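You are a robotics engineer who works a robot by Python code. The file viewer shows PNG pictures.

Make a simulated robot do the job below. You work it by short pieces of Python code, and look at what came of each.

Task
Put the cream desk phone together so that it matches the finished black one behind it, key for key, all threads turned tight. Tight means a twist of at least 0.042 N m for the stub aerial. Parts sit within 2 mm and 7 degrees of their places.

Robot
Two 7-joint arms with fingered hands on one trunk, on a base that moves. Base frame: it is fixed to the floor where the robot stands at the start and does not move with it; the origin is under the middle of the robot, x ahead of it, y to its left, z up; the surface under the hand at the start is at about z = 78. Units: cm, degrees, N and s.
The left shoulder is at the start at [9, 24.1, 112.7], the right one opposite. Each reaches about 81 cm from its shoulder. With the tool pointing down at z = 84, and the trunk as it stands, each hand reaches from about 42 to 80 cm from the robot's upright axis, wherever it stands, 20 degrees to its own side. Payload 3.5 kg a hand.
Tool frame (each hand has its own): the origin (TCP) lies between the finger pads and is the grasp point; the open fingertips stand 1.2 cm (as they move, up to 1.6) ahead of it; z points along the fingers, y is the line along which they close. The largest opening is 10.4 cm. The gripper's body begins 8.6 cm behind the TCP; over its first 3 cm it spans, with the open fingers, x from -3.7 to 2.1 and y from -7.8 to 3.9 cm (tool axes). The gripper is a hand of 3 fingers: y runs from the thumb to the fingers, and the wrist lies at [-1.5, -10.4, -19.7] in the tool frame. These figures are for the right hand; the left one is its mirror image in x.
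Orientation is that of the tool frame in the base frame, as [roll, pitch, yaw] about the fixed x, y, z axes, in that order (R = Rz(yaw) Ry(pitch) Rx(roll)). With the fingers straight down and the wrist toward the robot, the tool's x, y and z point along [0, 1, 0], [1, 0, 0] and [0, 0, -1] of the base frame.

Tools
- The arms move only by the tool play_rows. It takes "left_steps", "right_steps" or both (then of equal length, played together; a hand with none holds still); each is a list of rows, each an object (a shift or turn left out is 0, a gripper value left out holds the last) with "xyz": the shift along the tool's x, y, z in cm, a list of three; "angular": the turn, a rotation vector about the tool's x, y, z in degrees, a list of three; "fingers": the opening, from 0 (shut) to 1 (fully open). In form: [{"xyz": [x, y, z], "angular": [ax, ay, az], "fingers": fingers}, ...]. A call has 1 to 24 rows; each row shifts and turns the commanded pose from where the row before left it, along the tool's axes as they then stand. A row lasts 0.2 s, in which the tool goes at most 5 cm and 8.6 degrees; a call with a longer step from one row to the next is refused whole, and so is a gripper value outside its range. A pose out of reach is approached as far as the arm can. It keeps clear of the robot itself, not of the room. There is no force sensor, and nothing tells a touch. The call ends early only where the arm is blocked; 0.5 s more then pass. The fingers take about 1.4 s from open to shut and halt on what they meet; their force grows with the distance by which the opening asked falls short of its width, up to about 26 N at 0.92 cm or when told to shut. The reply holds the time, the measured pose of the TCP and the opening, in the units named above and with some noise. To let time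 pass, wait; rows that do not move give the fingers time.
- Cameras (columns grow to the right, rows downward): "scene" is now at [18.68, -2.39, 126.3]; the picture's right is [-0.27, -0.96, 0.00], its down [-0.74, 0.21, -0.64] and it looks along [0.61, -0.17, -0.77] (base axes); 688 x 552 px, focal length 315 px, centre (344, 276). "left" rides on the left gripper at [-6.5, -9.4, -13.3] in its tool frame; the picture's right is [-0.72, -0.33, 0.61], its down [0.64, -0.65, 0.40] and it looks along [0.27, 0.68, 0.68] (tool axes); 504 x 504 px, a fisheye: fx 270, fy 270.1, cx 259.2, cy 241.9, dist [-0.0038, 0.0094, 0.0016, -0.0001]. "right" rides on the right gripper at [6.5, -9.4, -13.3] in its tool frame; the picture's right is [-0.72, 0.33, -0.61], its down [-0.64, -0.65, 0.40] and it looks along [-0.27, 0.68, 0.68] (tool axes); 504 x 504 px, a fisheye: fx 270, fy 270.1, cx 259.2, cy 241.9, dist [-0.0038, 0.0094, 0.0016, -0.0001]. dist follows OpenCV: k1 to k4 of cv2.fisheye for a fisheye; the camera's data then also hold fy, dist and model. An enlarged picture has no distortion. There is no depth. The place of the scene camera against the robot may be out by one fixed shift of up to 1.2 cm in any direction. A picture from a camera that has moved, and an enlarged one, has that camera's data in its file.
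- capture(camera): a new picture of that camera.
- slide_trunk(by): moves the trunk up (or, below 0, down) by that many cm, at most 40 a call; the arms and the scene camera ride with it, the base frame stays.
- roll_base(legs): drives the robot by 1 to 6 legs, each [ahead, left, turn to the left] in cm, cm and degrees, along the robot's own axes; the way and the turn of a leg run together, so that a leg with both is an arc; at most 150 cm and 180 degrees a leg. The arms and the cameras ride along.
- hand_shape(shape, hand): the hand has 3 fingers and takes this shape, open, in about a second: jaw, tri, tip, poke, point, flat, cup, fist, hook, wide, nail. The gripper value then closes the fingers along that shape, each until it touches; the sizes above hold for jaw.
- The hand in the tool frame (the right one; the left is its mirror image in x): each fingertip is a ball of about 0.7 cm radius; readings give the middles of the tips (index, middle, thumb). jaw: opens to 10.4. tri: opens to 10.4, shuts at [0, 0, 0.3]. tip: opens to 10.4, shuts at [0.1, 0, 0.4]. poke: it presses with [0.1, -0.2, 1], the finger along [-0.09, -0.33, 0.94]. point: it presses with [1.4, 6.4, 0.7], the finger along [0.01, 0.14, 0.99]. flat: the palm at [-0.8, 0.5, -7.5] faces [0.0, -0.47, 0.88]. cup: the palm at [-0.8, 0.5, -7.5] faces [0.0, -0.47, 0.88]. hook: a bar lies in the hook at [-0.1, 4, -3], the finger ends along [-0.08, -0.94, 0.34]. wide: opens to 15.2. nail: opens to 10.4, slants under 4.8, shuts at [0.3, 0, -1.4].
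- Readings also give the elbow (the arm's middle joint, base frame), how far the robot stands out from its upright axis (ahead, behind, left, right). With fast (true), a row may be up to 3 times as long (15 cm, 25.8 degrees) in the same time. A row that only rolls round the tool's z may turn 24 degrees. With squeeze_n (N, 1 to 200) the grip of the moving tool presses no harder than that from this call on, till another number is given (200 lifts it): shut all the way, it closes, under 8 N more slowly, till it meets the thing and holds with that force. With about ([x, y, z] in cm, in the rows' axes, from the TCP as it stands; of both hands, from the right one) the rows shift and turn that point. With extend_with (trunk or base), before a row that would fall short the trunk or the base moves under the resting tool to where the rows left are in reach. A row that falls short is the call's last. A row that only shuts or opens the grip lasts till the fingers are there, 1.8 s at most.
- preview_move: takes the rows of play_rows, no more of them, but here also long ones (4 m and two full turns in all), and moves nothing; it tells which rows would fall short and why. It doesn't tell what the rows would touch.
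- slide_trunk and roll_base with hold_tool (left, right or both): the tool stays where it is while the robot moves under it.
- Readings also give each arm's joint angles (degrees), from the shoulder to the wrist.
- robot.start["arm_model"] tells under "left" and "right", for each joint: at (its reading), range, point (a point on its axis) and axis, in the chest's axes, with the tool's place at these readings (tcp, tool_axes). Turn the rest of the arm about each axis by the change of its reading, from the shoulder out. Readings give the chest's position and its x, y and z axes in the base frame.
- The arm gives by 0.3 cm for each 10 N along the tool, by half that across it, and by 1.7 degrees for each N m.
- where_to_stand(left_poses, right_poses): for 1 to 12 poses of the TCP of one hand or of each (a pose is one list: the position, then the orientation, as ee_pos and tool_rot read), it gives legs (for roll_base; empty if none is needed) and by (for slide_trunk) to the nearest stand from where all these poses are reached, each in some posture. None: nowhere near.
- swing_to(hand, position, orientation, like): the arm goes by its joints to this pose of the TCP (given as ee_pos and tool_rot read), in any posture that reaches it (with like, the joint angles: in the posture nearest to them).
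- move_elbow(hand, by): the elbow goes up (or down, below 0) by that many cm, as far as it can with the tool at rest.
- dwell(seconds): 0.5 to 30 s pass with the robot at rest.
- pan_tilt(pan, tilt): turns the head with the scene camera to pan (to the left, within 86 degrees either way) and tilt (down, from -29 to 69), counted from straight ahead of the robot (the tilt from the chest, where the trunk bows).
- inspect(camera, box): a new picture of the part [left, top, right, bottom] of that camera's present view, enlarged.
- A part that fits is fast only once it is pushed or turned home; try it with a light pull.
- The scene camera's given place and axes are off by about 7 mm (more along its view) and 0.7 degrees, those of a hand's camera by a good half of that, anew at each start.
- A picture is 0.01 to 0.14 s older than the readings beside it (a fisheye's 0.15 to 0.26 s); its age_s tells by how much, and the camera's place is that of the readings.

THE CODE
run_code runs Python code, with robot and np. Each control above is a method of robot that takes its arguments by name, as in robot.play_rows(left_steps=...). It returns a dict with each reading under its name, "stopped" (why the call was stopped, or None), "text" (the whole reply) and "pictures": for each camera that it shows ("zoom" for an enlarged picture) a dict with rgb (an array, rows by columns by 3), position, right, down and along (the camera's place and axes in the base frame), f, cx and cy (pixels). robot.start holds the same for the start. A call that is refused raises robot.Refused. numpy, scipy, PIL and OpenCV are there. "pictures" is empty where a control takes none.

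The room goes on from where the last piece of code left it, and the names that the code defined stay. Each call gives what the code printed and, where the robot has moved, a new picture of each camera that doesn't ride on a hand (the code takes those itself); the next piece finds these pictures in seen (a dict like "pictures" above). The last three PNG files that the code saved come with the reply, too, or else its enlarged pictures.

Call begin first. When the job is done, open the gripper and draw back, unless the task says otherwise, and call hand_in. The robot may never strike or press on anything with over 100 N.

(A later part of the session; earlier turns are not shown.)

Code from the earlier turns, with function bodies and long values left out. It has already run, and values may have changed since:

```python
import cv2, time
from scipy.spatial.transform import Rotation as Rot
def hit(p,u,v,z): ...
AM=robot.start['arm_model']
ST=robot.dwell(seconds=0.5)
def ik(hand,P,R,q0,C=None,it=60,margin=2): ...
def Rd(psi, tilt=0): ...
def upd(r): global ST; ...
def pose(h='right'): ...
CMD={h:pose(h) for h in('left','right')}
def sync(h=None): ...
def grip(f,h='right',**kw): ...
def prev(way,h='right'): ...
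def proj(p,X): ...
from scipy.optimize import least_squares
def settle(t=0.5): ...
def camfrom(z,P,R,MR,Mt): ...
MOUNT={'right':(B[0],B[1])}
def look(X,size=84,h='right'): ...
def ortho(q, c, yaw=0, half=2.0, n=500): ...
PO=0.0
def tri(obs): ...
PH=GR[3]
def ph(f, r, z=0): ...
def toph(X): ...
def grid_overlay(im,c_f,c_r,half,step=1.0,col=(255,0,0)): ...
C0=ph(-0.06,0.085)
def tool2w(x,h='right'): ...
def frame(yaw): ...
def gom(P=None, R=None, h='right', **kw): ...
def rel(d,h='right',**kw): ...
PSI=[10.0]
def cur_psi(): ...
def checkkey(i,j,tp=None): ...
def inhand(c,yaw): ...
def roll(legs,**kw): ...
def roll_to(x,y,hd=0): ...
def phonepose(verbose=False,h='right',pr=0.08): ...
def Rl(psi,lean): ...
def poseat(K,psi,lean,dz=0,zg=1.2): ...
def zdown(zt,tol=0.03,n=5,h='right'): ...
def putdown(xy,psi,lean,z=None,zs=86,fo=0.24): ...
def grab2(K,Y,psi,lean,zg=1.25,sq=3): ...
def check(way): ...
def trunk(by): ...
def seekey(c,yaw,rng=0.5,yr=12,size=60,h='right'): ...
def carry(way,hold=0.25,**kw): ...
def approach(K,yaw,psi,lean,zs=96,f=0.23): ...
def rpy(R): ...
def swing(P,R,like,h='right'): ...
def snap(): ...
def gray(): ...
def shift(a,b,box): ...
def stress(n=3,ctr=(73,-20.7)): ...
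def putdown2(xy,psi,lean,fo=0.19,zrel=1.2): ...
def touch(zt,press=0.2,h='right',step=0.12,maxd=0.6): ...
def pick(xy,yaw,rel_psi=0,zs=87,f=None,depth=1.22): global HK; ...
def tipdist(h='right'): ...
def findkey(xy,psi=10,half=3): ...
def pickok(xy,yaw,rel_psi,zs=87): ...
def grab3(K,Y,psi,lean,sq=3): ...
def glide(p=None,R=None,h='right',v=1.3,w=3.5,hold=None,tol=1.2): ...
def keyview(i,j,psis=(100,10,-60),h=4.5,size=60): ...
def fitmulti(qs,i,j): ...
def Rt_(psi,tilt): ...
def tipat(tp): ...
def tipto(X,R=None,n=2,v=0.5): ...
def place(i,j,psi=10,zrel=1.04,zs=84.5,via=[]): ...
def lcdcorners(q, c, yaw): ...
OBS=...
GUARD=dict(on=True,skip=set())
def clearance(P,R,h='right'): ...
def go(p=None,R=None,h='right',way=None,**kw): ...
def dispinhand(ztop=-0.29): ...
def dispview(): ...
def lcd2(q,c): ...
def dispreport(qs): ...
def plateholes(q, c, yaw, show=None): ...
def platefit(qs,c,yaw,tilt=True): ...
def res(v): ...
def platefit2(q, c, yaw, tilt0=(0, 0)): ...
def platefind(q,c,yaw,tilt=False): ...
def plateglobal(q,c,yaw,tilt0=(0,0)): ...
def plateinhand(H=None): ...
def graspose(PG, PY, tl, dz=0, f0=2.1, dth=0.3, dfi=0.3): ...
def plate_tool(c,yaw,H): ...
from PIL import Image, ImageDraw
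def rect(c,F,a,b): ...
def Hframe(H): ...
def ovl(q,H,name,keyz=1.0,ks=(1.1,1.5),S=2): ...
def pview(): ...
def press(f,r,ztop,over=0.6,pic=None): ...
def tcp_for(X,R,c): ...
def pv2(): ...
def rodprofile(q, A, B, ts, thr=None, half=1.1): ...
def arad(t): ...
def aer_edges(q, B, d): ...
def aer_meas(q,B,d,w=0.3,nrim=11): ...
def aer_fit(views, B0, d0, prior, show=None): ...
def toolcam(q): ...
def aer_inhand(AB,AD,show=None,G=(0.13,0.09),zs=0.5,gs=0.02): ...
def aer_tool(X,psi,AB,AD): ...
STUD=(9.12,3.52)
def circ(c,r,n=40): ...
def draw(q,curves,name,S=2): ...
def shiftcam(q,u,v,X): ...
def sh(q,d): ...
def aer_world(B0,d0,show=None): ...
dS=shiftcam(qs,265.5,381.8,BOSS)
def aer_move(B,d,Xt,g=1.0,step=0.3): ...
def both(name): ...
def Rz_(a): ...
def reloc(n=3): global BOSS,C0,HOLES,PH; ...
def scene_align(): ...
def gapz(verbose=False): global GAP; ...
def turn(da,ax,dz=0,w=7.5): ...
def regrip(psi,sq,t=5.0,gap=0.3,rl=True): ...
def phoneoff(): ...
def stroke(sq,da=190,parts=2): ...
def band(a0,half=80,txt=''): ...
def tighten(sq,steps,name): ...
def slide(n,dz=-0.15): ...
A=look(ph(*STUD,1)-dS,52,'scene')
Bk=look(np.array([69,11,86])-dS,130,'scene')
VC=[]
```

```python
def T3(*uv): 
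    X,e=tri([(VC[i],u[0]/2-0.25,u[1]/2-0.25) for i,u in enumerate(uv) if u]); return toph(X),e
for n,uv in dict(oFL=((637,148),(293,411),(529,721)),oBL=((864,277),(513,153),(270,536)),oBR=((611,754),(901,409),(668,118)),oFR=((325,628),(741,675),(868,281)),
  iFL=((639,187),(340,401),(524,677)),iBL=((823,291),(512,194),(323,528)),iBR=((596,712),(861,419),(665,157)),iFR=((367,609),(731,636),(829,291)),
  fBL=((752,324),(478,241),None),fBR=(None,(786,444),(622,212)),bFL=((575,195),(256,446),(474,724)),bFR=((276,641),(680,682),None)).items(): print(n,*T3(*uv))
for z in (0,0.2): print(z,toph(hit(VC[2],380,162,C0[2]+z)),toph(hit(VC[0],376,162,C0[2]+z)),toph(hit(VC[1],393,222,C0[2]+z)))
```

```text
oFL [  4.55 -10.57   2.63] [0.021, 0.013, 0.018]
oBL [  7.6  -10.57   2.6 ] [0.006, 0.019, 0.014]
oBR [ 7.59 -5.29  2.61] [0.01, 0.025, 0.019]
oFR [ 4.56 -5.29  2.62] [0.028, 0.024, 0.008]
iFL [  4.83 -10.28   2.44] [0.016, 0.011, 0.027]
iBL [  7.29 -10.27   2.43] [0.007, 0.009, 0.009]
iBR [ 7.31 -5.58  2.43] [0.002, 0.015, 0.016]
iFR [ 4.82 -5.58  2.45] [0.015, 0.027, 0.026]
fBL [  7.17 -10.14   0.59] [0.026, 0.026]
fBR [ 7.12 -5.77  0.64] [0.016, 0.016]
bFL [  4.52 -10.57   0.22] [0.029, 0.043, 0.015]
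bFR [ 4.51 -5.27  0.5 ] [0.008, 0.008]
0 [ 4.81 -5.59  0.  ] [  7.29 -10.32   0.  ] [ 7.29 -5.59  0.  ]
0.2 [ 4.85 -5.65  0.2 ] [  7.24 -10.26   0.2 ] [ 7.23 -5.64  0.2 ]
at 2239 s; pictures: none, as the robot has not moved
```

```python
POCK=(6.06,-7.93)
way=[(ph(0,-4,16),Rd(-75)),(ph(2,-6,16),Rd(10)),(ph(4,-8,16),Rd(100))]
check(way); go(way=way,quiet=True); PSI[0]=100; settle(); print(ST['right_joint angles'],AM['right']['range'])
for lam in (-45,-60,-70,-80,-90):
    print(lam,end=' '); prev([(ph(*POCK,16),Rl(100,lam/2)),(ph(*POCK,16),Rl(100,lam)),(ph(*POCK,8.5),Rl(100,lam))])
    q,e=ik('right',ph(*POCK,8.5),Rl(100,lam),ST['right_joint angles']); print(np.round(q),e)
Image.fromarray(look(np.array([84,-33,80])-dS,110,'scene')['rgb']).save('a.png')
```

```text
[112.4, 34.1, -95.0, 87.5, 127.3, -66.8, -52.7] [[-66.0, 170.0], [-23.0, 147.0], [-147.0, 147.0], [2.0, 144.0], [-164.0, 164.0], [-115.0, 115.0], [-172.0, 172.0]]
-45 every row is in reach
right fingertips at the last pose, as now bent (base frame): [[44.7, 13.4, 88.7], [46.0, 13.7, 89.9], [46.0, 9.5, 89.4]]
[ 102.   49. -104.  121.   53.  -26.  -23.] 0.0
-60 every row is in reach
right fingertips at the last pose, as now bent (base frame): [[44.9, 13.5, 88.6], [45.8, 13.6, 90.2], [46.0, 9.5, 89.4]]
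[ 84.  53. -92. 126.  21. -28. -14.] 0.0
-70 every row is in reach
right fingertips at the last pose, as now bent (base frame): [[45.1, 13.5, 88.6], [45.7, 13.6, 90.3], [46.1, 9.5, 89.5]]
[ 70.  54. -84. 127.   1. -27. -11.] 0.0
-80 every row is in reach
right fingertips at the last pose, as now bent (base frame): [[45.3, 13.5, 88.6], [45.6, 13.6, 90.4], [46.1, 9.5, 89.5]]
[ 56.  53. -74. 126. -19. -23.  -7.] 0.0
-90 every row is in reach
right fingertips at the last pose, as now bent (base frame): [[45.4, 13.6, 88.7], [45.4, 13.6, 90.5], [46.1, 9.5, 89.6]]
[ 39.  49. -60. 122. -40. -15.  -3.] 0.0
at 2248 s; pictures: scene, a.png
```

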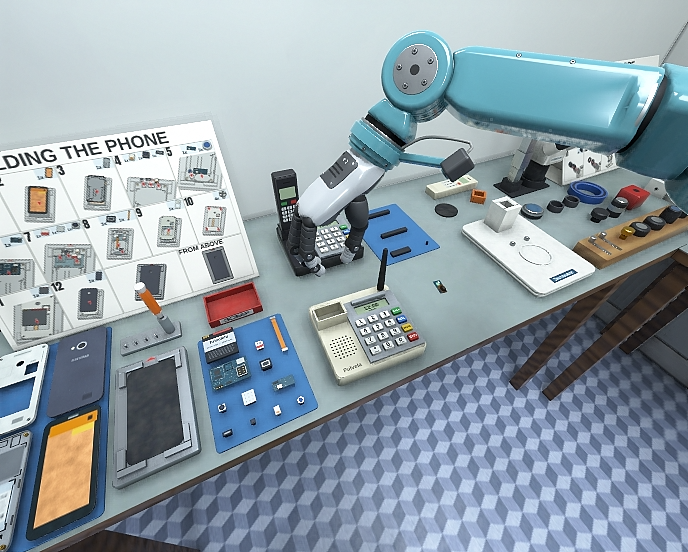

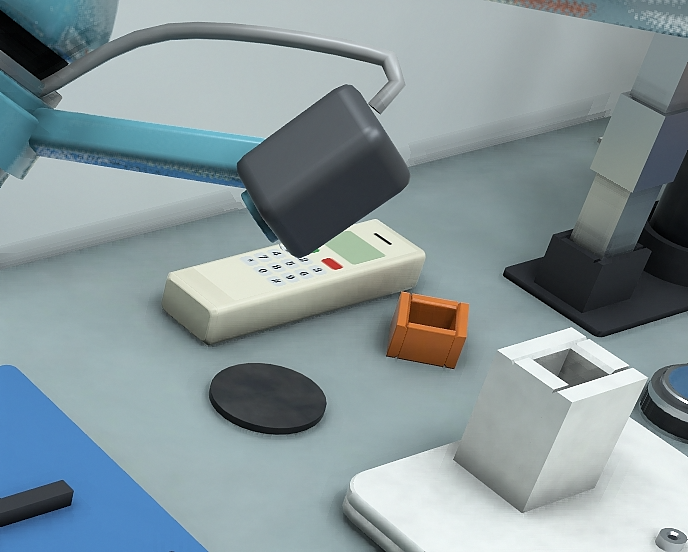

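```python
way=[(np.array([50,2,100.]),Rd(50)),(np.array([52,-8,100.]),Rd(-15))]
check(way); go(way=way,quiet=True); PSI[0]=-15
upd(robot.hand_shape(shape='jaw',hand='right')); grip(0.72,squeeze_n=200)
roll_to(12.3,-19,44); PSI[0]=29; print(cur_psi(),pose()[0],ST['right_joint angles'],ST['right_elbow'])
upd(robot.pan_tilt(pan=-45,tilt=36))
```

```text
gap 7.44 [[0.53, 4.37, 0.38], [-1.07, 4.47, 0.44], [0.07, -4.37, 0.3]]
base [12.42, -19.34, 44.2] stands out [67.1, 24.0, 60.8, 51.9] trunk [-20.9, 54.5]
29.19999999999999 [74.41  3.3  99.92] [138.0, 46.6, -122.6, 101.7, 77.2, -65.7, 71.8] [63.69, -30.72, 123.16]
at 2263 s; pictures: scene
```

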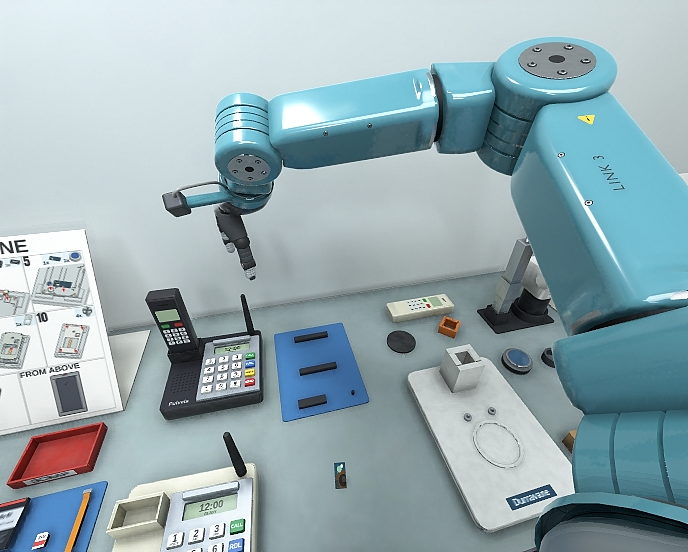

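```python
VH=[]
way=[(np.array([78,-15,98.]),Rd(20)),(np.array([82,-24,91.]),Rd(12))]
check(way); go(way=way,quiet=True); cur_psi(); settle(); VH.append(look([85,-31,80],170))
way=[(np.array([85,-32,90.]),Rd(30))]
check(way); go(way=way,quiet=True); cur_psi(); settle(); VH.append(look([85,-31,80],200)); print(ST['right_joint angles'],ST['right_elbow'])
for i,q in enumerate(VH): Image.fromarray(q['rgb']).resize((1008,1008),Image.LANCZOS).save('abc'[i]+'.png'); print(q['position'])
```

```text
[137.2, 106.7, -117.0, 100.2, 74.9, -61.4, 11.0] [53.71, -53.82, 106.25]
[ 72.22 -19.61 104.26]
[ 73.96 -30.7  103.15]
at 2271 s; pictures: scene, a.png, b.png
```

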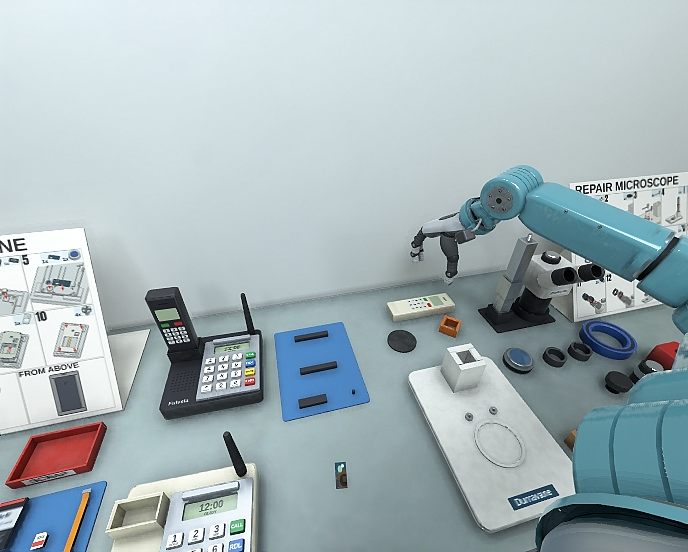

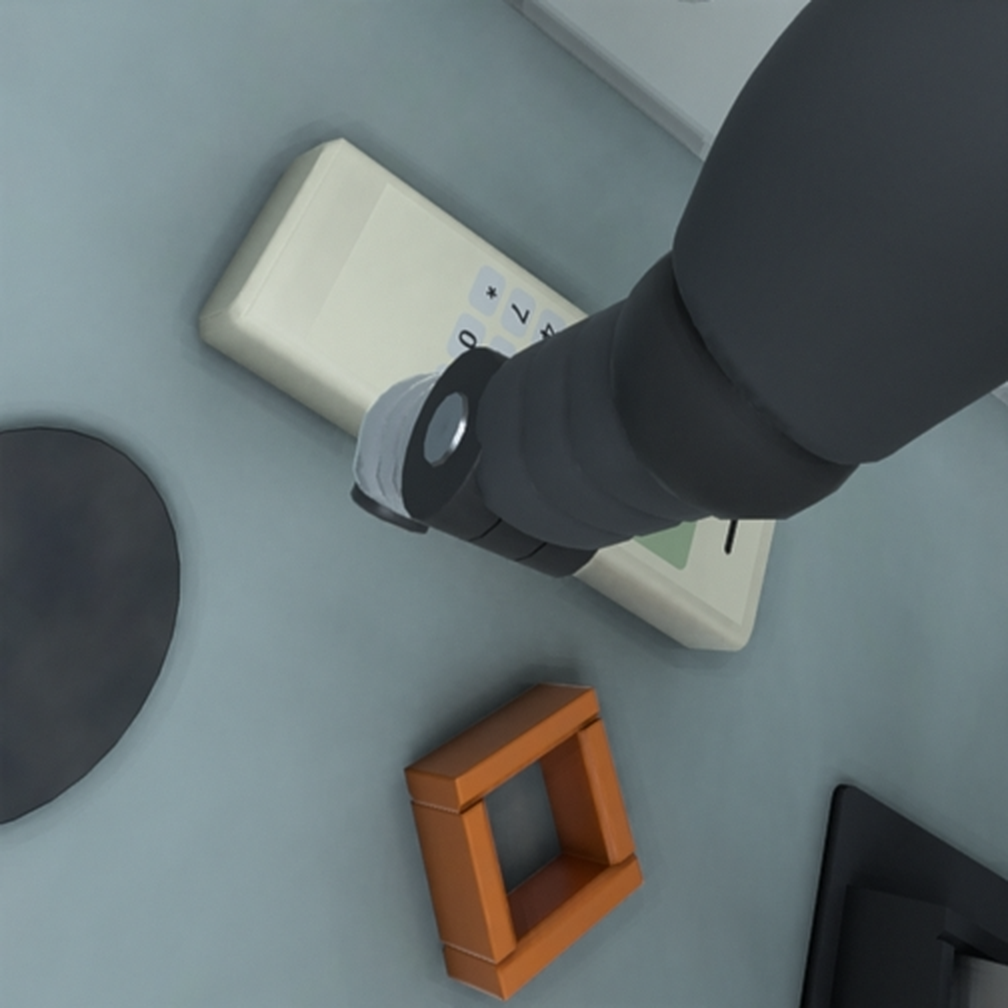

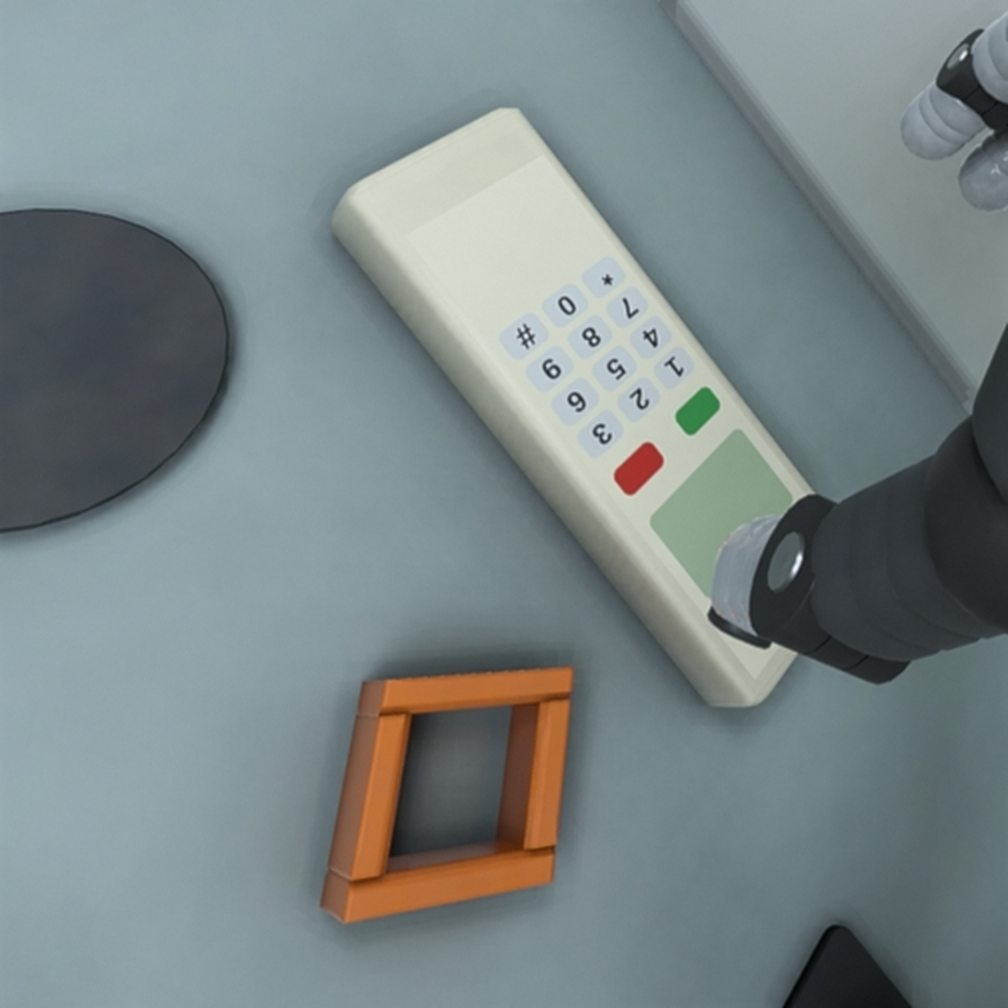

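```python
def T2(*uv): return tri([(VH[i],u[0]/2-0.25,u[1]/2-0.25) for i,u in enumerate(uv) if u])
for uv in [((491,293),(607,279)),((519,313),(629,307)),((467,339),(567,305)),((388,185),(541,156)),((596,688),(573,668)),((457,780),(386,680)),((686,568),(707,598))]: print(T2(*uv))
zf=80.2
ims=[grid_overlay(ortho(q,[85,-31,zf],-78,9,800),0,0,9) for q in VH]
Image.fromarray(np.hstack(ims)).save('a.png')
```

```text
(array([ 85.51, -28.38,  80.92]), [0.053, 0.053])
(array([ 85.72, -29.23,  80.89]), [0.047, 0.047])
(array([ 84.37, -28.57,  80.86]), [0.055, 0.055])
(array([ 85.36, -24.95,  80.93]), [0.081, 0.081])
(array([ 81.38, -35.47,  80.6 ]), [0.076, 0.076])
(array([ 78.4 , -33.58,  80.59]), [0.066, 0.066])
(array([ 84.35, -35.9 ,  81.12]), [0.115, 0.115])
at 2271 s; pictures: a.png
```

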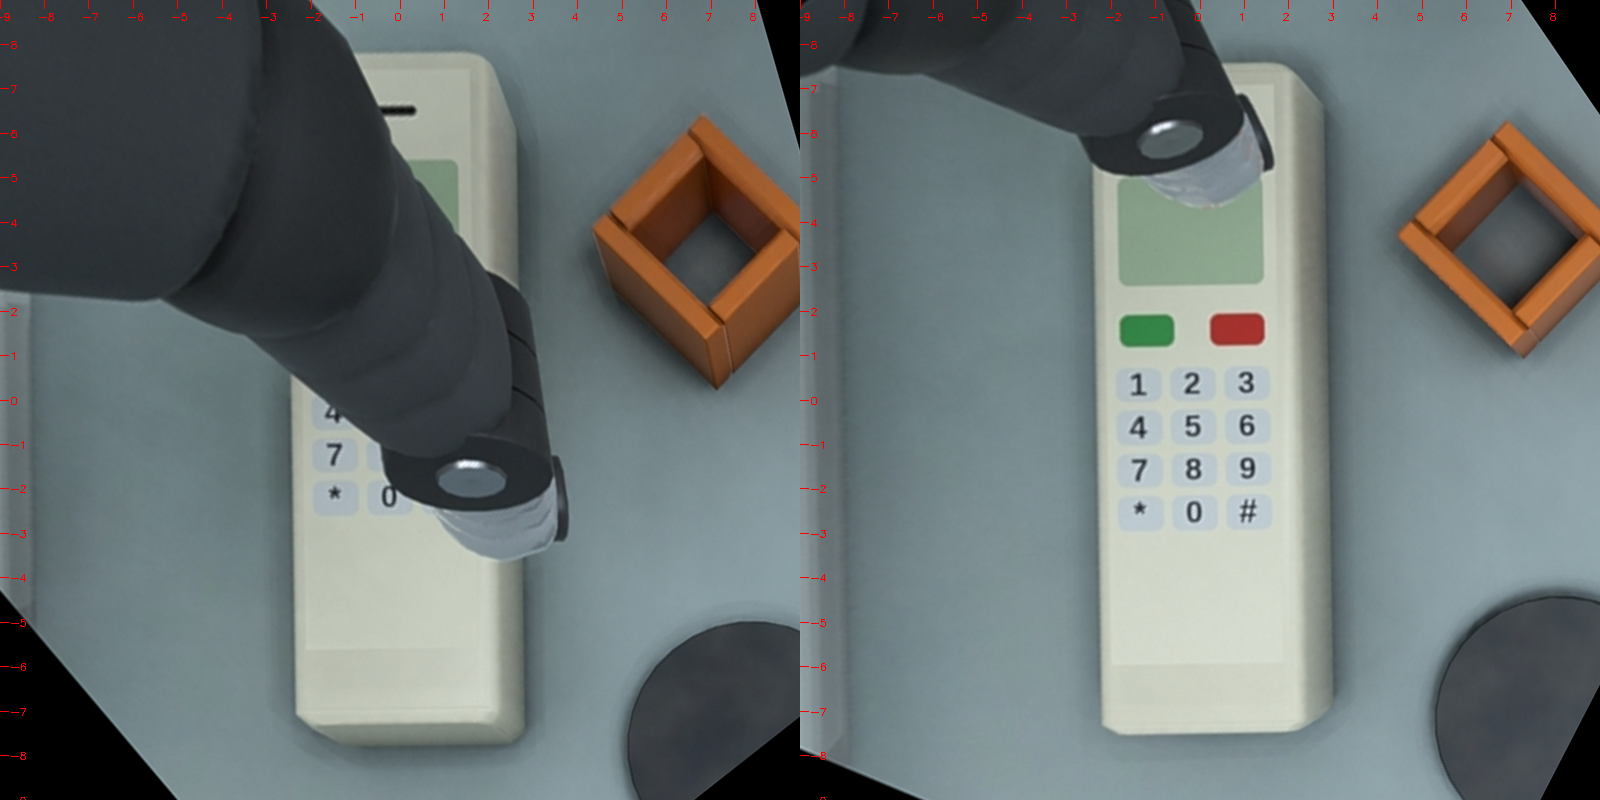

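```python
HY=-77.15; HC=np.array([85,-31,0.])+frame(-78)@[0.1,-0.15,0]; print(HC)
grip(0.6)
RH=Rl(HY+90,15); GH=HC+frame(HY)@[0.2,0,79.32]; PHs=GH-RH@[0,0,0.33]
way=[(PHs+[0,0,9],RH),(PHs+[0,0,4.0],RH)]; check(way+[(PHs,RH)])
go(way=way[:1],step=1.5,quiet=True); upd(robot.move_elbow(hand='right',by=6)); go(way=way[1:],step=1,quiet=True); settle(); print(pose()[0]-PHs,ST['right_elbow'],ST['right_joint angles'])
VH.append(look([85,-31,80],230)); print(VH[-1]['position'])
Image.fromarray(grid_overlay(ortho(VH[-1],HC+[0,0,80.3],HY,9,800),0,0,9)).save('a.png')
Image.fromarray(look(np.array([80,-40,90])-dS,190,'scene')['rgb']).save('b.png')
```

```text
[ 85.17 -31.07   0.  ]
gap 6.08 [[0.53, 3.76, 0.36], [-1.03, 3.83, 0.42], [0.02, -3.74, 0.35]]
[-0.   -0.02  4.08] [53.85, -54.1, 110.63] [103.9, 103.0, -108.9, 95.9, 81.3, -34.1, 33.7]
[ 75.83 -30.57  98.03]
at 2280 s; pictures: scene, a.png, b.png
```

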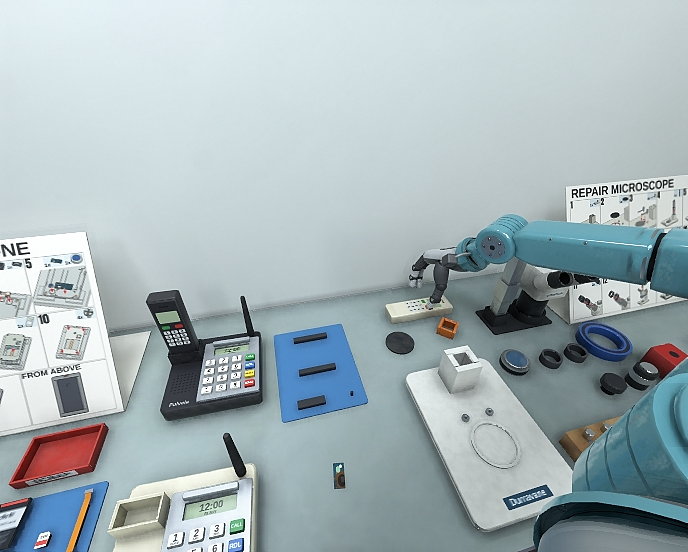

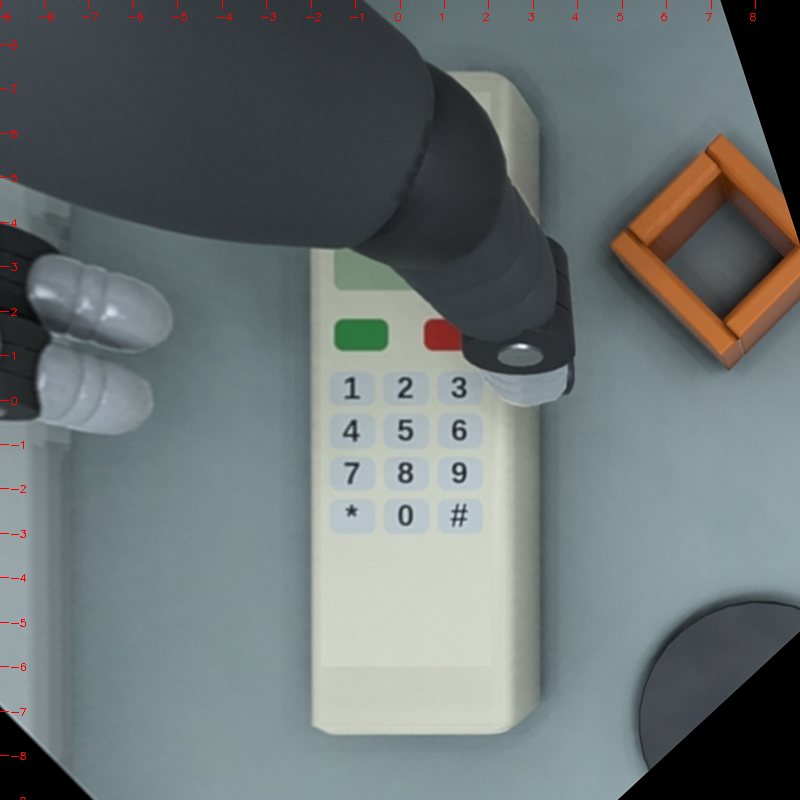

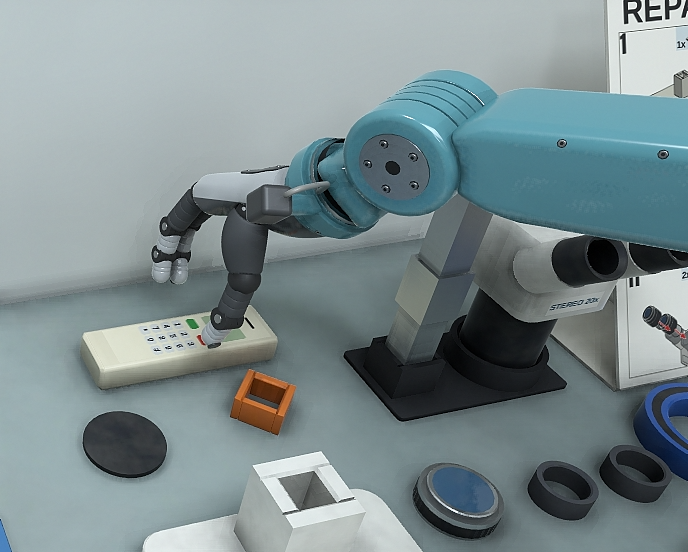

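```python
PHs=PHs+frame(HY)@[0,0.13,0]
gom(PHs+[0,0,1.2],RH,step=0.6); settle(); gom(PHs+[0,0,0.3],RH,step=0.3); settle(); gom(PHs,RH,step=0.2); settle()
P_,R_=pose(); print(P_-PHs,[P_+R_@np.array(t) for t in ST['right_fingertips']])
q=look([85,-31,80],250); A=grid_overlay(ortho(q,HC+[0,0,80.3],HY,9,700),0,0,9)
grip(0,squeeze_n=6); settle()
P_,R_=pose(); print(P_-PHs,[P_+R_@np.array(t) for t in ST['right_fingertips']])
q=look([85,-31,80],250); B_=grid_overlay(ortho(q,HC+[0,0,80.3],HY,9,700),0,0,9)
Image.fromarray(np.hstack([A,B_])).save('a.png')
Image.fromarray(look(np.array([84,-32,82])-dS,100,'scene')['rgb']).save('b.png')
```

```text
[-0.1  -0.04  0.05] [array([ 88.53, -29.97,  79.48]), array([ 88.93, -31.41,  79.02]), array([ 81.19, -32.21,  79.45])]
gap 4.29 [[0.58, 2.76, 0.38], [-1.18, 2.81, 0.42], [0.0, -2.95, 0.28]]
[-0.09 -0.04  0.06] [array([ 87.52, -30.05,  79.6 ]), array([ 87.98, -31.78,  78.99]), array([ 82.12, -32.  ,  79.43])]
at 2291 s; pictures: scene, a.png, b.png
```

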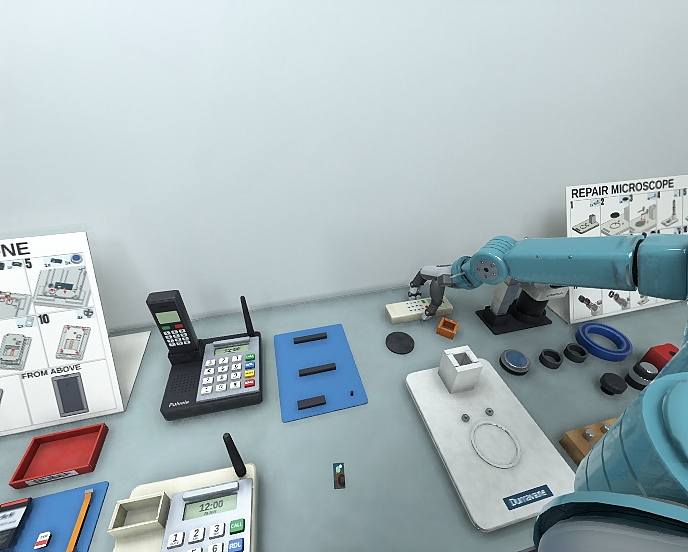

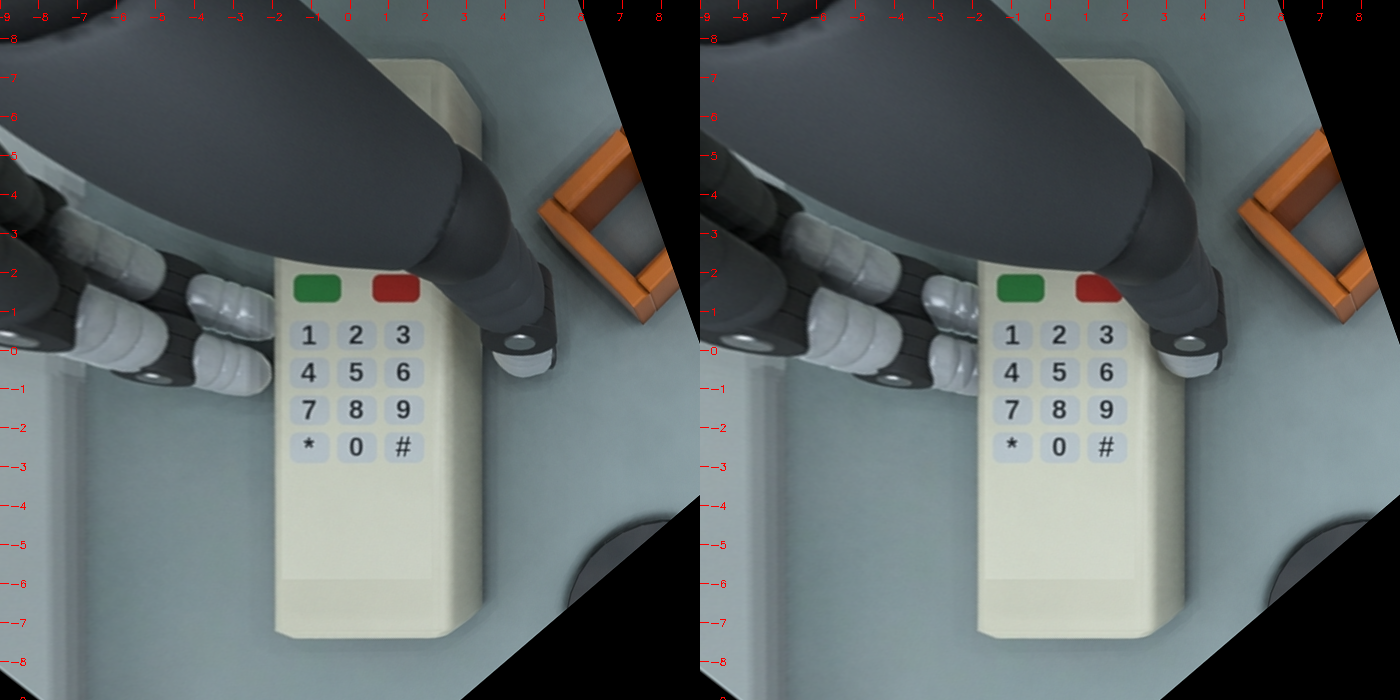

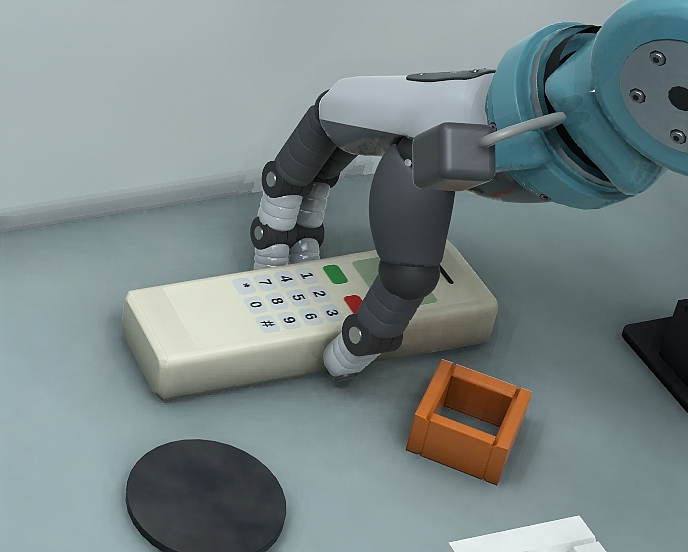

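```python
HO=HC+frame(HY)@[-7.4,0.27,77.98+1.16]; HR=np.c_[frame(HY)[:,0],-frame(HY)[:,1],[0,0,1.]]   # columns: length, left, face normal
print(np.linalg.det(HR))
HO_t=R_.T@(HO-P_); HR_t=R_.T@HR; print(HO_t,HR_t)
def hs_face(q,O,R,n=50):
    l=np.arange(3.5*n,10*n)[::-1]/n; w=np.arange(-2.2*n,2.2*n)[::-1]/n
    X=O+l[:,None,None]*R[:,0]+w[None,:,None]*R[:,1]+1.16*R[:,2]
    uv=proj(q,X.reshape(-1,3)).reshape(len(l),len(w),2).astype(np.float32)
    im=cv2.remap(q['rgb'],uv[...,0]+PO,uv[...,1]+PO,cv2.INTER_CUBIC); g=cv2.GaussianBlur(im.min(2).astype(np.float32),(0,0),1.2)
    bg=np.percentile(g,60); dk=np.clip(0.8*bg-g,0,None); nl,lab,st,ce=cv2.connectedComponentsWithStats((g<0.72*bg).astype(np.uint8)); out=[]
    for i in range(1,nl):
        x,y,w_,h_,a=st[i]
        if a<25 or a>2600 or x==0 or y==0 or x+w_>=len(w) or y+h_>=len(l) or w_>70 or h_>50: continue
        m=cv2.dilate((lab==i).astype(np.uint8),np.ones((5,5)))*dk; yy,xx=np.indices(m.shape); cy,cx=(m*yy).sum()/m.sum(),(m*xx).sum()/m.sum()
        out.append([l[0]-cy/n,w[0]-cx/n,1.16])
    return np.array(out),im
def hs_view(O,R): return toolcam(look(tool2w(O+R@[6.3,0,1.16]),150))
HT,im=hs_face(hs_view(HO_t,HR_t),HO_t,HR_t); print(len(HT),HT[:,:2].T)
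def hs_inhand(O,R):
    q=hs_view(O,R)
    for it in range(3):
        F,im=hs_face(q,O,R); D=F[:,None]-HT[None]; cand=D.reshape(-1,3); cand=cand[np.linalg.norm(cand,axis=1)<0.55]
        off=cand[(np.linalg.norm(cand[:,None]-cand[None],axis=2)<0.15).sum(1).argmax()]; d=np.linalg.norm(D-off,axis=2); ok=d.min(1)<0.3; U=proj(q,O+F[ok]@R.T); M=HT[d.argmin(1)[ok]]; c=np.array([7.5,0,0])
        def mk(v): R2=R@Rot.from_rotvec(np.radians(v[3:])).as_matrix(); return O+R@(c+v[:3])-R2@c,R2
        s=least_squares(lambda v:(proj(q,mk(v)[0]+M@mk(v)[1].T)-U).ravel(),np.zeros(6),loss='soft_l1',f_scale=0.3); O,R=mk(s.x)
    print('  in hand n',ok.sum(),'rms %.2f'%np.sqrt(np.mean(s.fun**2)),'centre shift',HR_t.T@(O+R@c-HO_t-HR_t@c),'turn',np.degrees(Rot.from_matrix(HR_t.T@R).as_rotvec()))
    return O,R
HS1=hs_inhand(HO_t,HR_t)
grip(0,squeeze_n=16); settle(); HS1=hs_inhand(*HS1)
rel([0,0,1.5],step=0.3); settle(); HS1=hs_inhand(*HS1); settle(1.5); HS1=hs_inhand(*HS1); print(ST['right_finger_gap'],ST['right_fingertips'])
Image.fromarray(look(np.array([84,-32,82])-dS,100,'scene')['rgb']).save('b.png')
```

```text
1.0
[ 7.29 -0.02  2.53] [[-0.97 -0.    0.26]
 [-0.    1.   -0.  ]
 [-0.26 -0.   -0.97]]
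13 [[ 9.    7.78  7.79  7.8   6.83  6.85  6.83  5.94  5.88  5.89  4.92  5.02  4.92]
 [ 1.02  1.24  0.03 -1.21  1.23  0.03 -1.17  1.23  0.03 -1.19 -1.17  1.25  0.03]]
  in hand n 13 rms 0.01 centre shift [-0. -0.  0.] turn [-0.01  0.    0.  ]
gap 3.97 [[0.71, 2.75, 0.29], [-1.07, 2.7, 0.37], [0.02, -2.77, 0.3]]
  in hand n 13 rms 0.01 centre shift [0.   0.01 0.01] turn [-0.26  0.02 -0.06]
  in hand n 13 rms 0.01 centre shift [ 0.01  0.   -0.  ] turn [-0.42 -0.15 -0.12]
  in hand n 13 rms 0.01 centre shift [ 0.07 -0.02 -0.01] turn [-0.19 -0.27  1.2 ]
3.93 [[0.56, 2.64, 0.43], [-1.07, 2.7, 0.37], [-0.13, -2.84, 0.35]]
at 2300 s; pictures: scene, b.png
```

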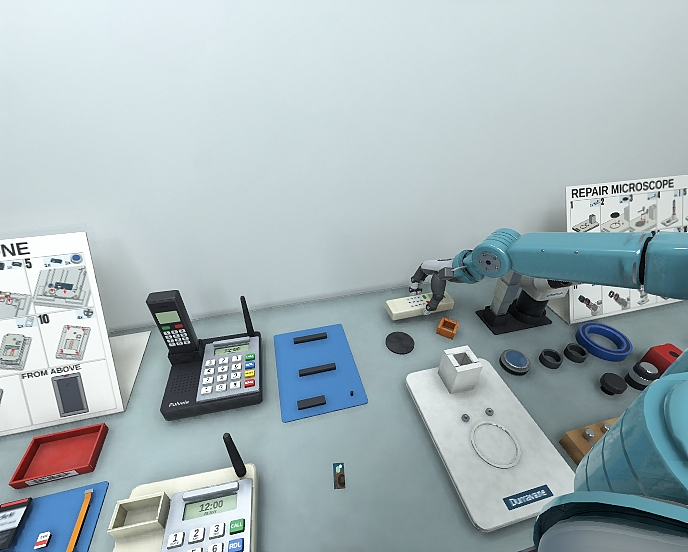

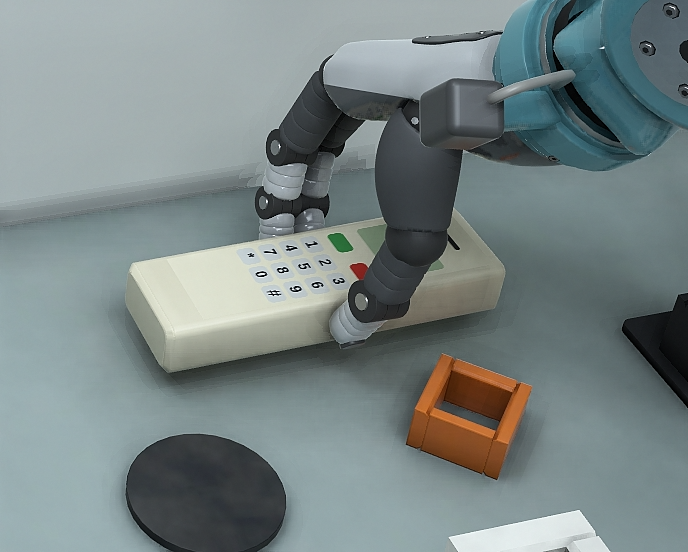

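```python
for k in range(3):
    settle(1.5); HS1=hs_inhand(*HS1); print(ST['right_finger_gap'],ST['right_fingertips'])
```

```text
in hand n 13 rms 0.02 centre shift [ 0.01 -0.04 -0.03] turn [ 0.09 -0.22 -0.05]
3.82 [[0.56, 2.64, 0.43], [-1.07, 2.7, 0.37], [0.02, -2.92, 0.27]]
  in hand n 13 rms 0.02 centre shift [ 0.01 -0.05 -0.03] turn [ 0.09 -0.22 -0.05]
3.82 [[0.56, 2.64, 0.43], [-1.07, 2.7, 0.37], [0.02, -2.92, 0.27]]
  in hand n 13 rms 0.02 centre shift [ 0.01 -0.04 -0.03] turn [ 0.26 -0.    0.89]
3.81 [[0.56, 2.64, 0.43], [-1.07, 2.68, 0.4], [0.02, -2.92, 0.27]]
at 2307 s; pictures: scene, 4030_zoom.png, 4032_zoom.png, 4034_zoom.png
```

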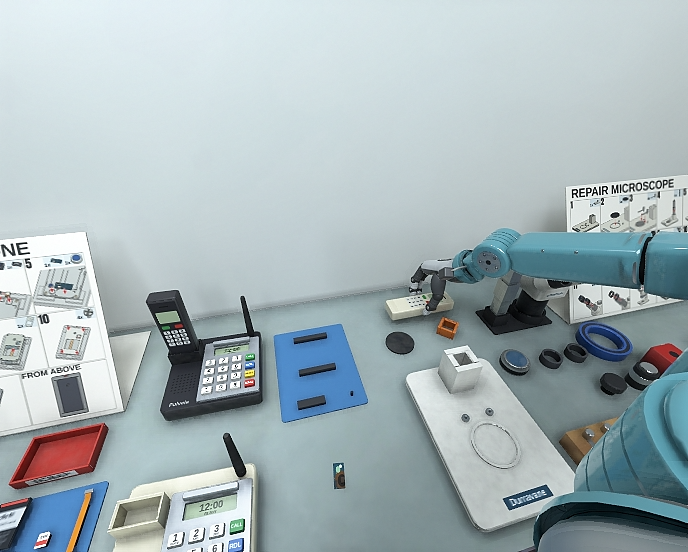

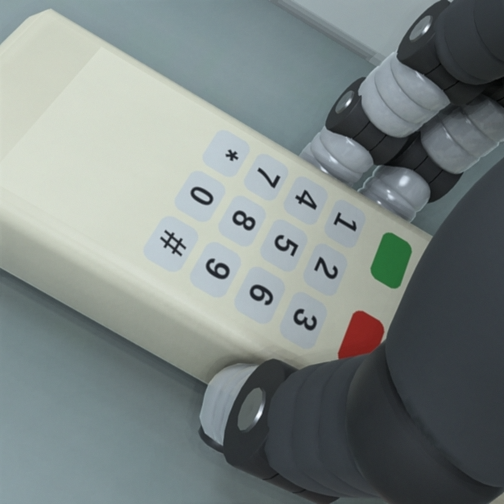

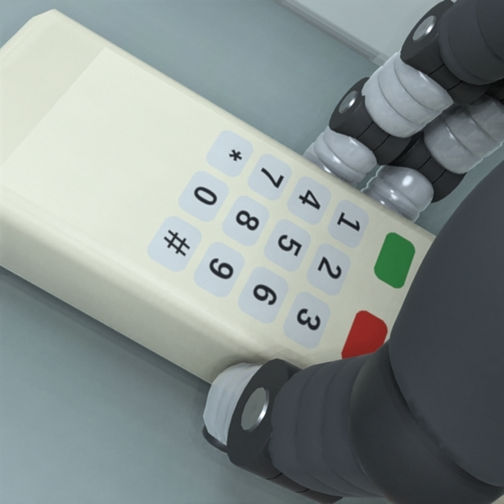

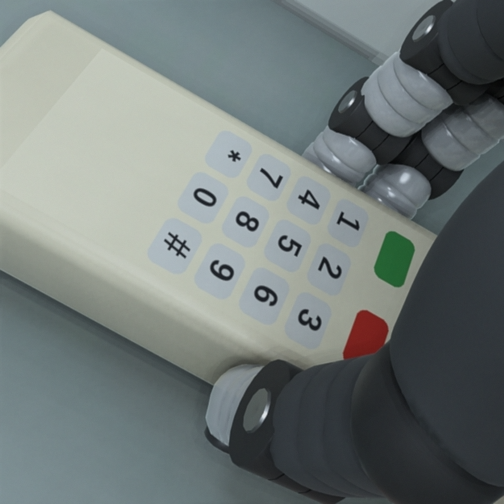

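```python
P0,R0=CMD['right']
way=[(np.r_[P0[:2]+[-0.5,1.5],90.],R0),(np.array([79,-20,98.]),Rl(30,8)),(np.array([70.6,-5,101.]),Rl(64,0))]
check(way)
for P,R in way: glide(P,R,v=1.5,w=4); print(pose()[0],ST['right_finger_gap'])
cur_psi(); settle(); HS1=hs_inhand(*HS1)
upd(robot.pan_tilt(pan=-12,tilt=46))
```

```text
[ 84.62 -29.83  90.18] 3.81
[ 79.12 -19.89  98.11] 3.81
[ 70.66  -4.99 100.99] 3.84
  in hand n 10 rms 0.57 centre shift [-0.02 -0.1   0.05] turn [-0.41 -0.06 -0.01]
at 2321 s; pictures: scene, 4041_zoom.png
```

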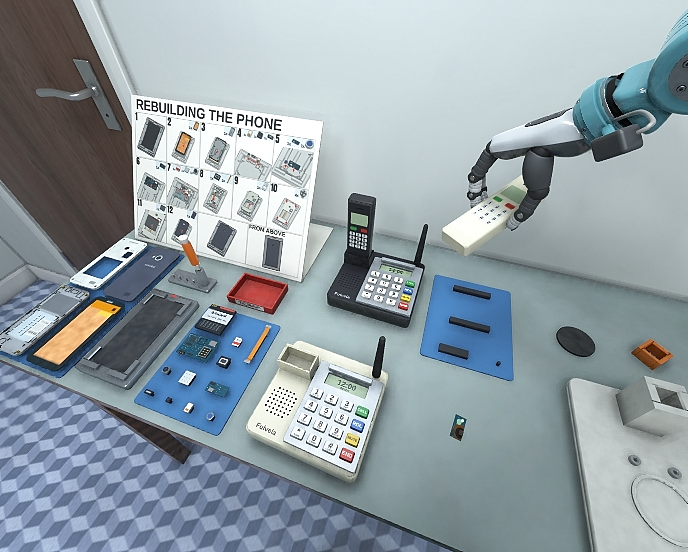

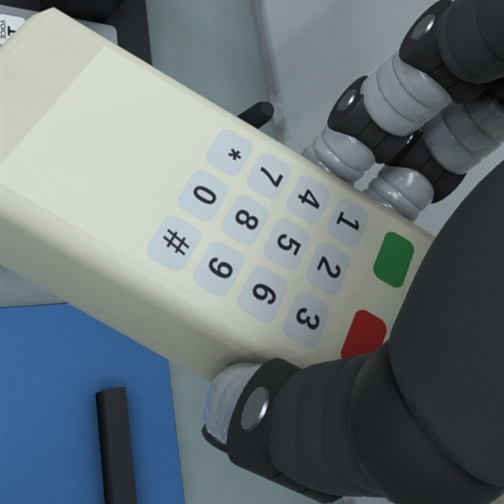

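```python
if ST['right_finger_gap']>3.3 and pose()[0][2]>99:
    roll_to(-8,19,0); PSI[0]=20; print(cur_psi(),pose()[0],ST['right_joint angles']); HS1=hs_inhand(*HS1)
```

```text
base [-8.11, 19.04, 0.8] stands out [58.2, 24.0, 60.8, 58.7] trunk [-20.8, 54.6]
20.400000000000006 [ 44.05 -11.1  100.96] [112.5, 72.9, -82.5, 115.1, 84.9, -70.4, 24.6]
  in hand n 10 rms 0.12 centre shift [-0.   -0.06  0.02] turn [-0.26  0.24  0.26]
at 2329 s; pictures: scene, 4046_zoom.png
```

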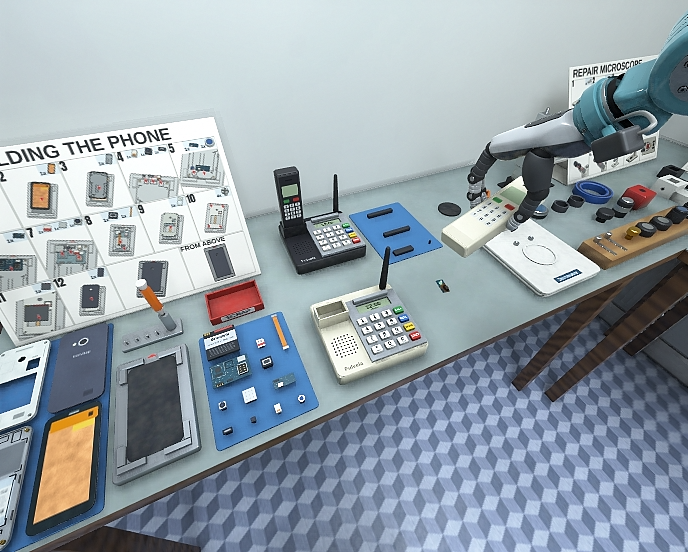

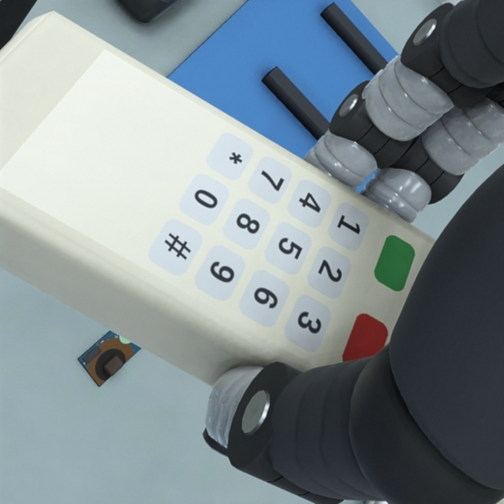

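```python
def hs_tool(z,H,df=0,dr=0):
    F=frame(PH); W=np.c_[[0,0,1.],-F[:,1],-F[:,0]]; R=W@H[1].T
    return ph(POCK[0]+df,POCK[1]+dr,z)-R@H[0],R
Pt,Rt=hs_tool(5.5,HS1); print(Pt,Rt,np.linalg.det(Rt))
way=[(np.array([46,-2,102.]),Rl(75,-8)),(np.array([46,8,101.]),Rl(100,-40)),(Pt+[0,0,4],Rt),(Pt,Rt)]
check(way)
for P,R in way: glide(P,R,v=1.5,w=4.5); print(pose()[0],ST['right_finger_gap'],ST['right_elbow'])
settle(); HS1=hs_inhand(*HS1); print(ST['right_joint angles'])
tp=phonepose(True)
Image.fromarray(look(ph(*POCK,4),200)['rgb']).save('a.png')
Image.fromarray(look(ph(*POCK,6)-dS,150,'scene')['rgb']).save('b.png')
```

```text
[44.71 11.61 94.23] [[-0.25 -0.18  0.95]
 [-0.04  0.98  0.17]
 [-0.97  0.   -0.25]] 1.000000000000002
[ 46.    -2.02 101.95] 3.76 [21.12, -28.5, 113.36]
[ 45.97   7.99 100.97] 3.88 [22.15, -27.83, 111.41]
[44.68 11.58 98.18] 3.8 [19.29, -28.45, 102.27]
[44.72 11.43 94.14] 3.8 [17.94, -28.27, 99.64]
  in hand n 13 rms 0.05 centre shift [-0.01 -0.04 -0.06] turn [ 0.15  0.38 -0.02]
[64.5, 55.8, -71.0, 133.6, 8.3, -30.3, -21.3]
pnp [45] [-0.22  0.03  0.13  0.14  0.04  0.04]
at 2346 s; pictures: scene, a.png, b.png
```

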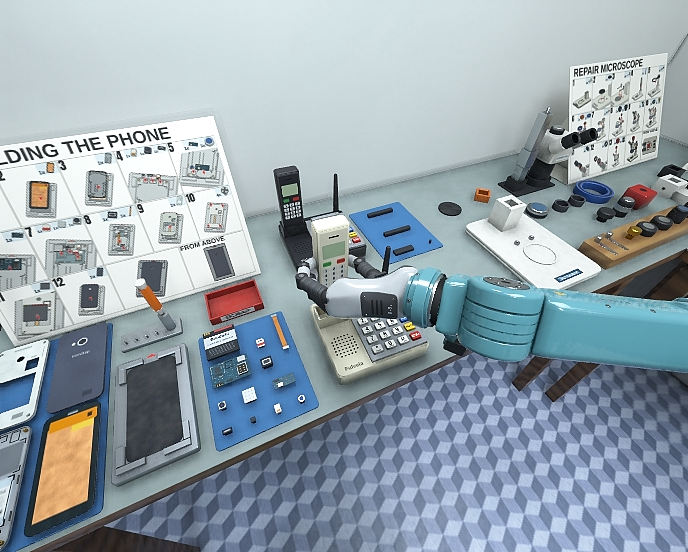

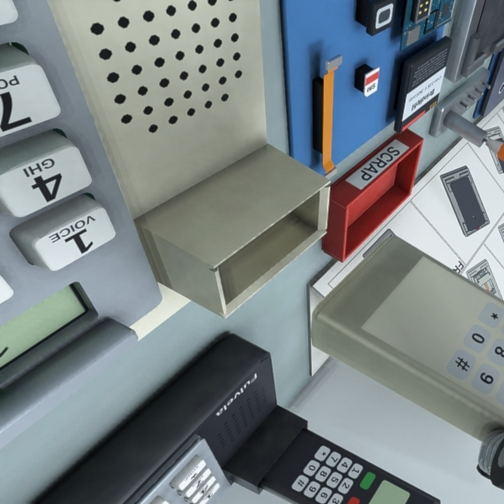

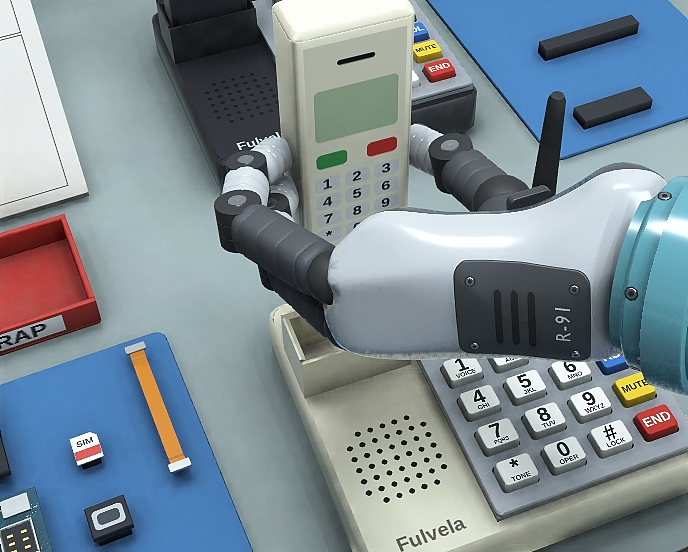

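```python
def hs_box(O,R,w=2.2,t=1.16,l1=5):
    c=lambda l,a,b:O+R@[l,a*w,b*t]
    return [np.array([c(0,1,1),c(0,1,-1),c(0,-1,-1),c(0,-1,1),c(0,1,1)])]+[np.array([c(0,a,b),c(l1,a,b)]) for a in(1,-1) for b in(1,-1)]
def crad():
    F=frame(PH); return [rect(ph(6.075,-7.93,2.615),F,3.04,5.28),rect(ph(*POCK,2.44),F,2.48,4.7)]
def hs_world(tp,H): return tp[0]+tp[1]@H[0],tp[1]@H[1]
def hs_report(tp,H):
    O,R=hs_world(tp,H); F=frame(PH); W=np.c_[[0,0,1.],-F[:,1],-F[:,0]]; w=np.degrees(Rot.from_matrix(R@W.T).as_rotvec())
    print('  bottom vs pocket f,r,z',toph(O)-[*POCK,0],'turn',w); return O,R,w
def hs_servo(z,n=3,df=0,dr=0,step=0.3):
    global HS1
    for k in range(n+1):
        settle(); HS1=hs_inhand(*HS1); tp=phonepose(pr=0.15); O,R,w=hs_report(tp,HS1); Pt,Rt=hs_tool(z,HS1,df,dr); e=ph(POCK[0]+df,POCK[1]+dr,z)-O
        if k==n or (np.abs(e[:2]).max()<0.06 and abs(e[2])<0.15 and np.abs(w).max()<0.8): break
        Pc,Rc=CMD['right']; go(Pc+Pt-tp[0],Rt@tp[1].T@Rc,step=step,ang=1.5,quiet=True)
    return tp
tp=hs_servo(3.3); O,R,w=hs_report(tp,HS1)
q=camfrom(look(ph(*POCK,3),130),*tp,*MOUNT['right']); draw(q,[(c,'red') for c in hs_box(O,R)]+[(c,'cyan') for c in crad()],'a.png')
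# left camera
cl=np.array([-6.5,-9.4,-13.3]); ax=np.array([0.27,0.68,0.68])
RLv=Rt_(-80+21,-20); print(RLv@ax, RLv@cl)
sync('left'); PLv=ph(6,-22,8)
wayL=[(np.array([40,50,104.]),Rd(-25)),(PLv+[0,4,8],RLv),(PLv,RLv)]; prev(wayL,'left'); print(toph(PLv+RLv@cl))
```

```text
in hand n 13 rms 0.05 centre shift [-0.   -0.04 -0.05] turn [ 0.14  0.38 -0.03]
  bottom vs pocket f,r,z [-0.19  0.01  5.56] turn [0.47 0.3  0.54]
  in hand n 13 rms 0.06 centre shift [-0.   -0.04 -0.05] turn [ 0.15  0.4  -0.02]
  bottom vs pocket f,r,z [-0.02  0.    3.32] turn [0.16 0.03 0.06]
  bottom vs pocket f,r,z [-0.02  0.    3.32] turn [0.16 0.03 0.06]
[ 0.68 -0.61 -0.41] [-12.46   8.12   9.28]
every row is in reach
left fingertips at the last pose, as now bent (base frame): [[45.1, 20.3, 90.7], [46.6, 21.2, 90.6], [39.8, 30.3, 86.8]]
[ -4.86 -32.17  17.28]
at 2353 s; pictures: scene, a.png
```

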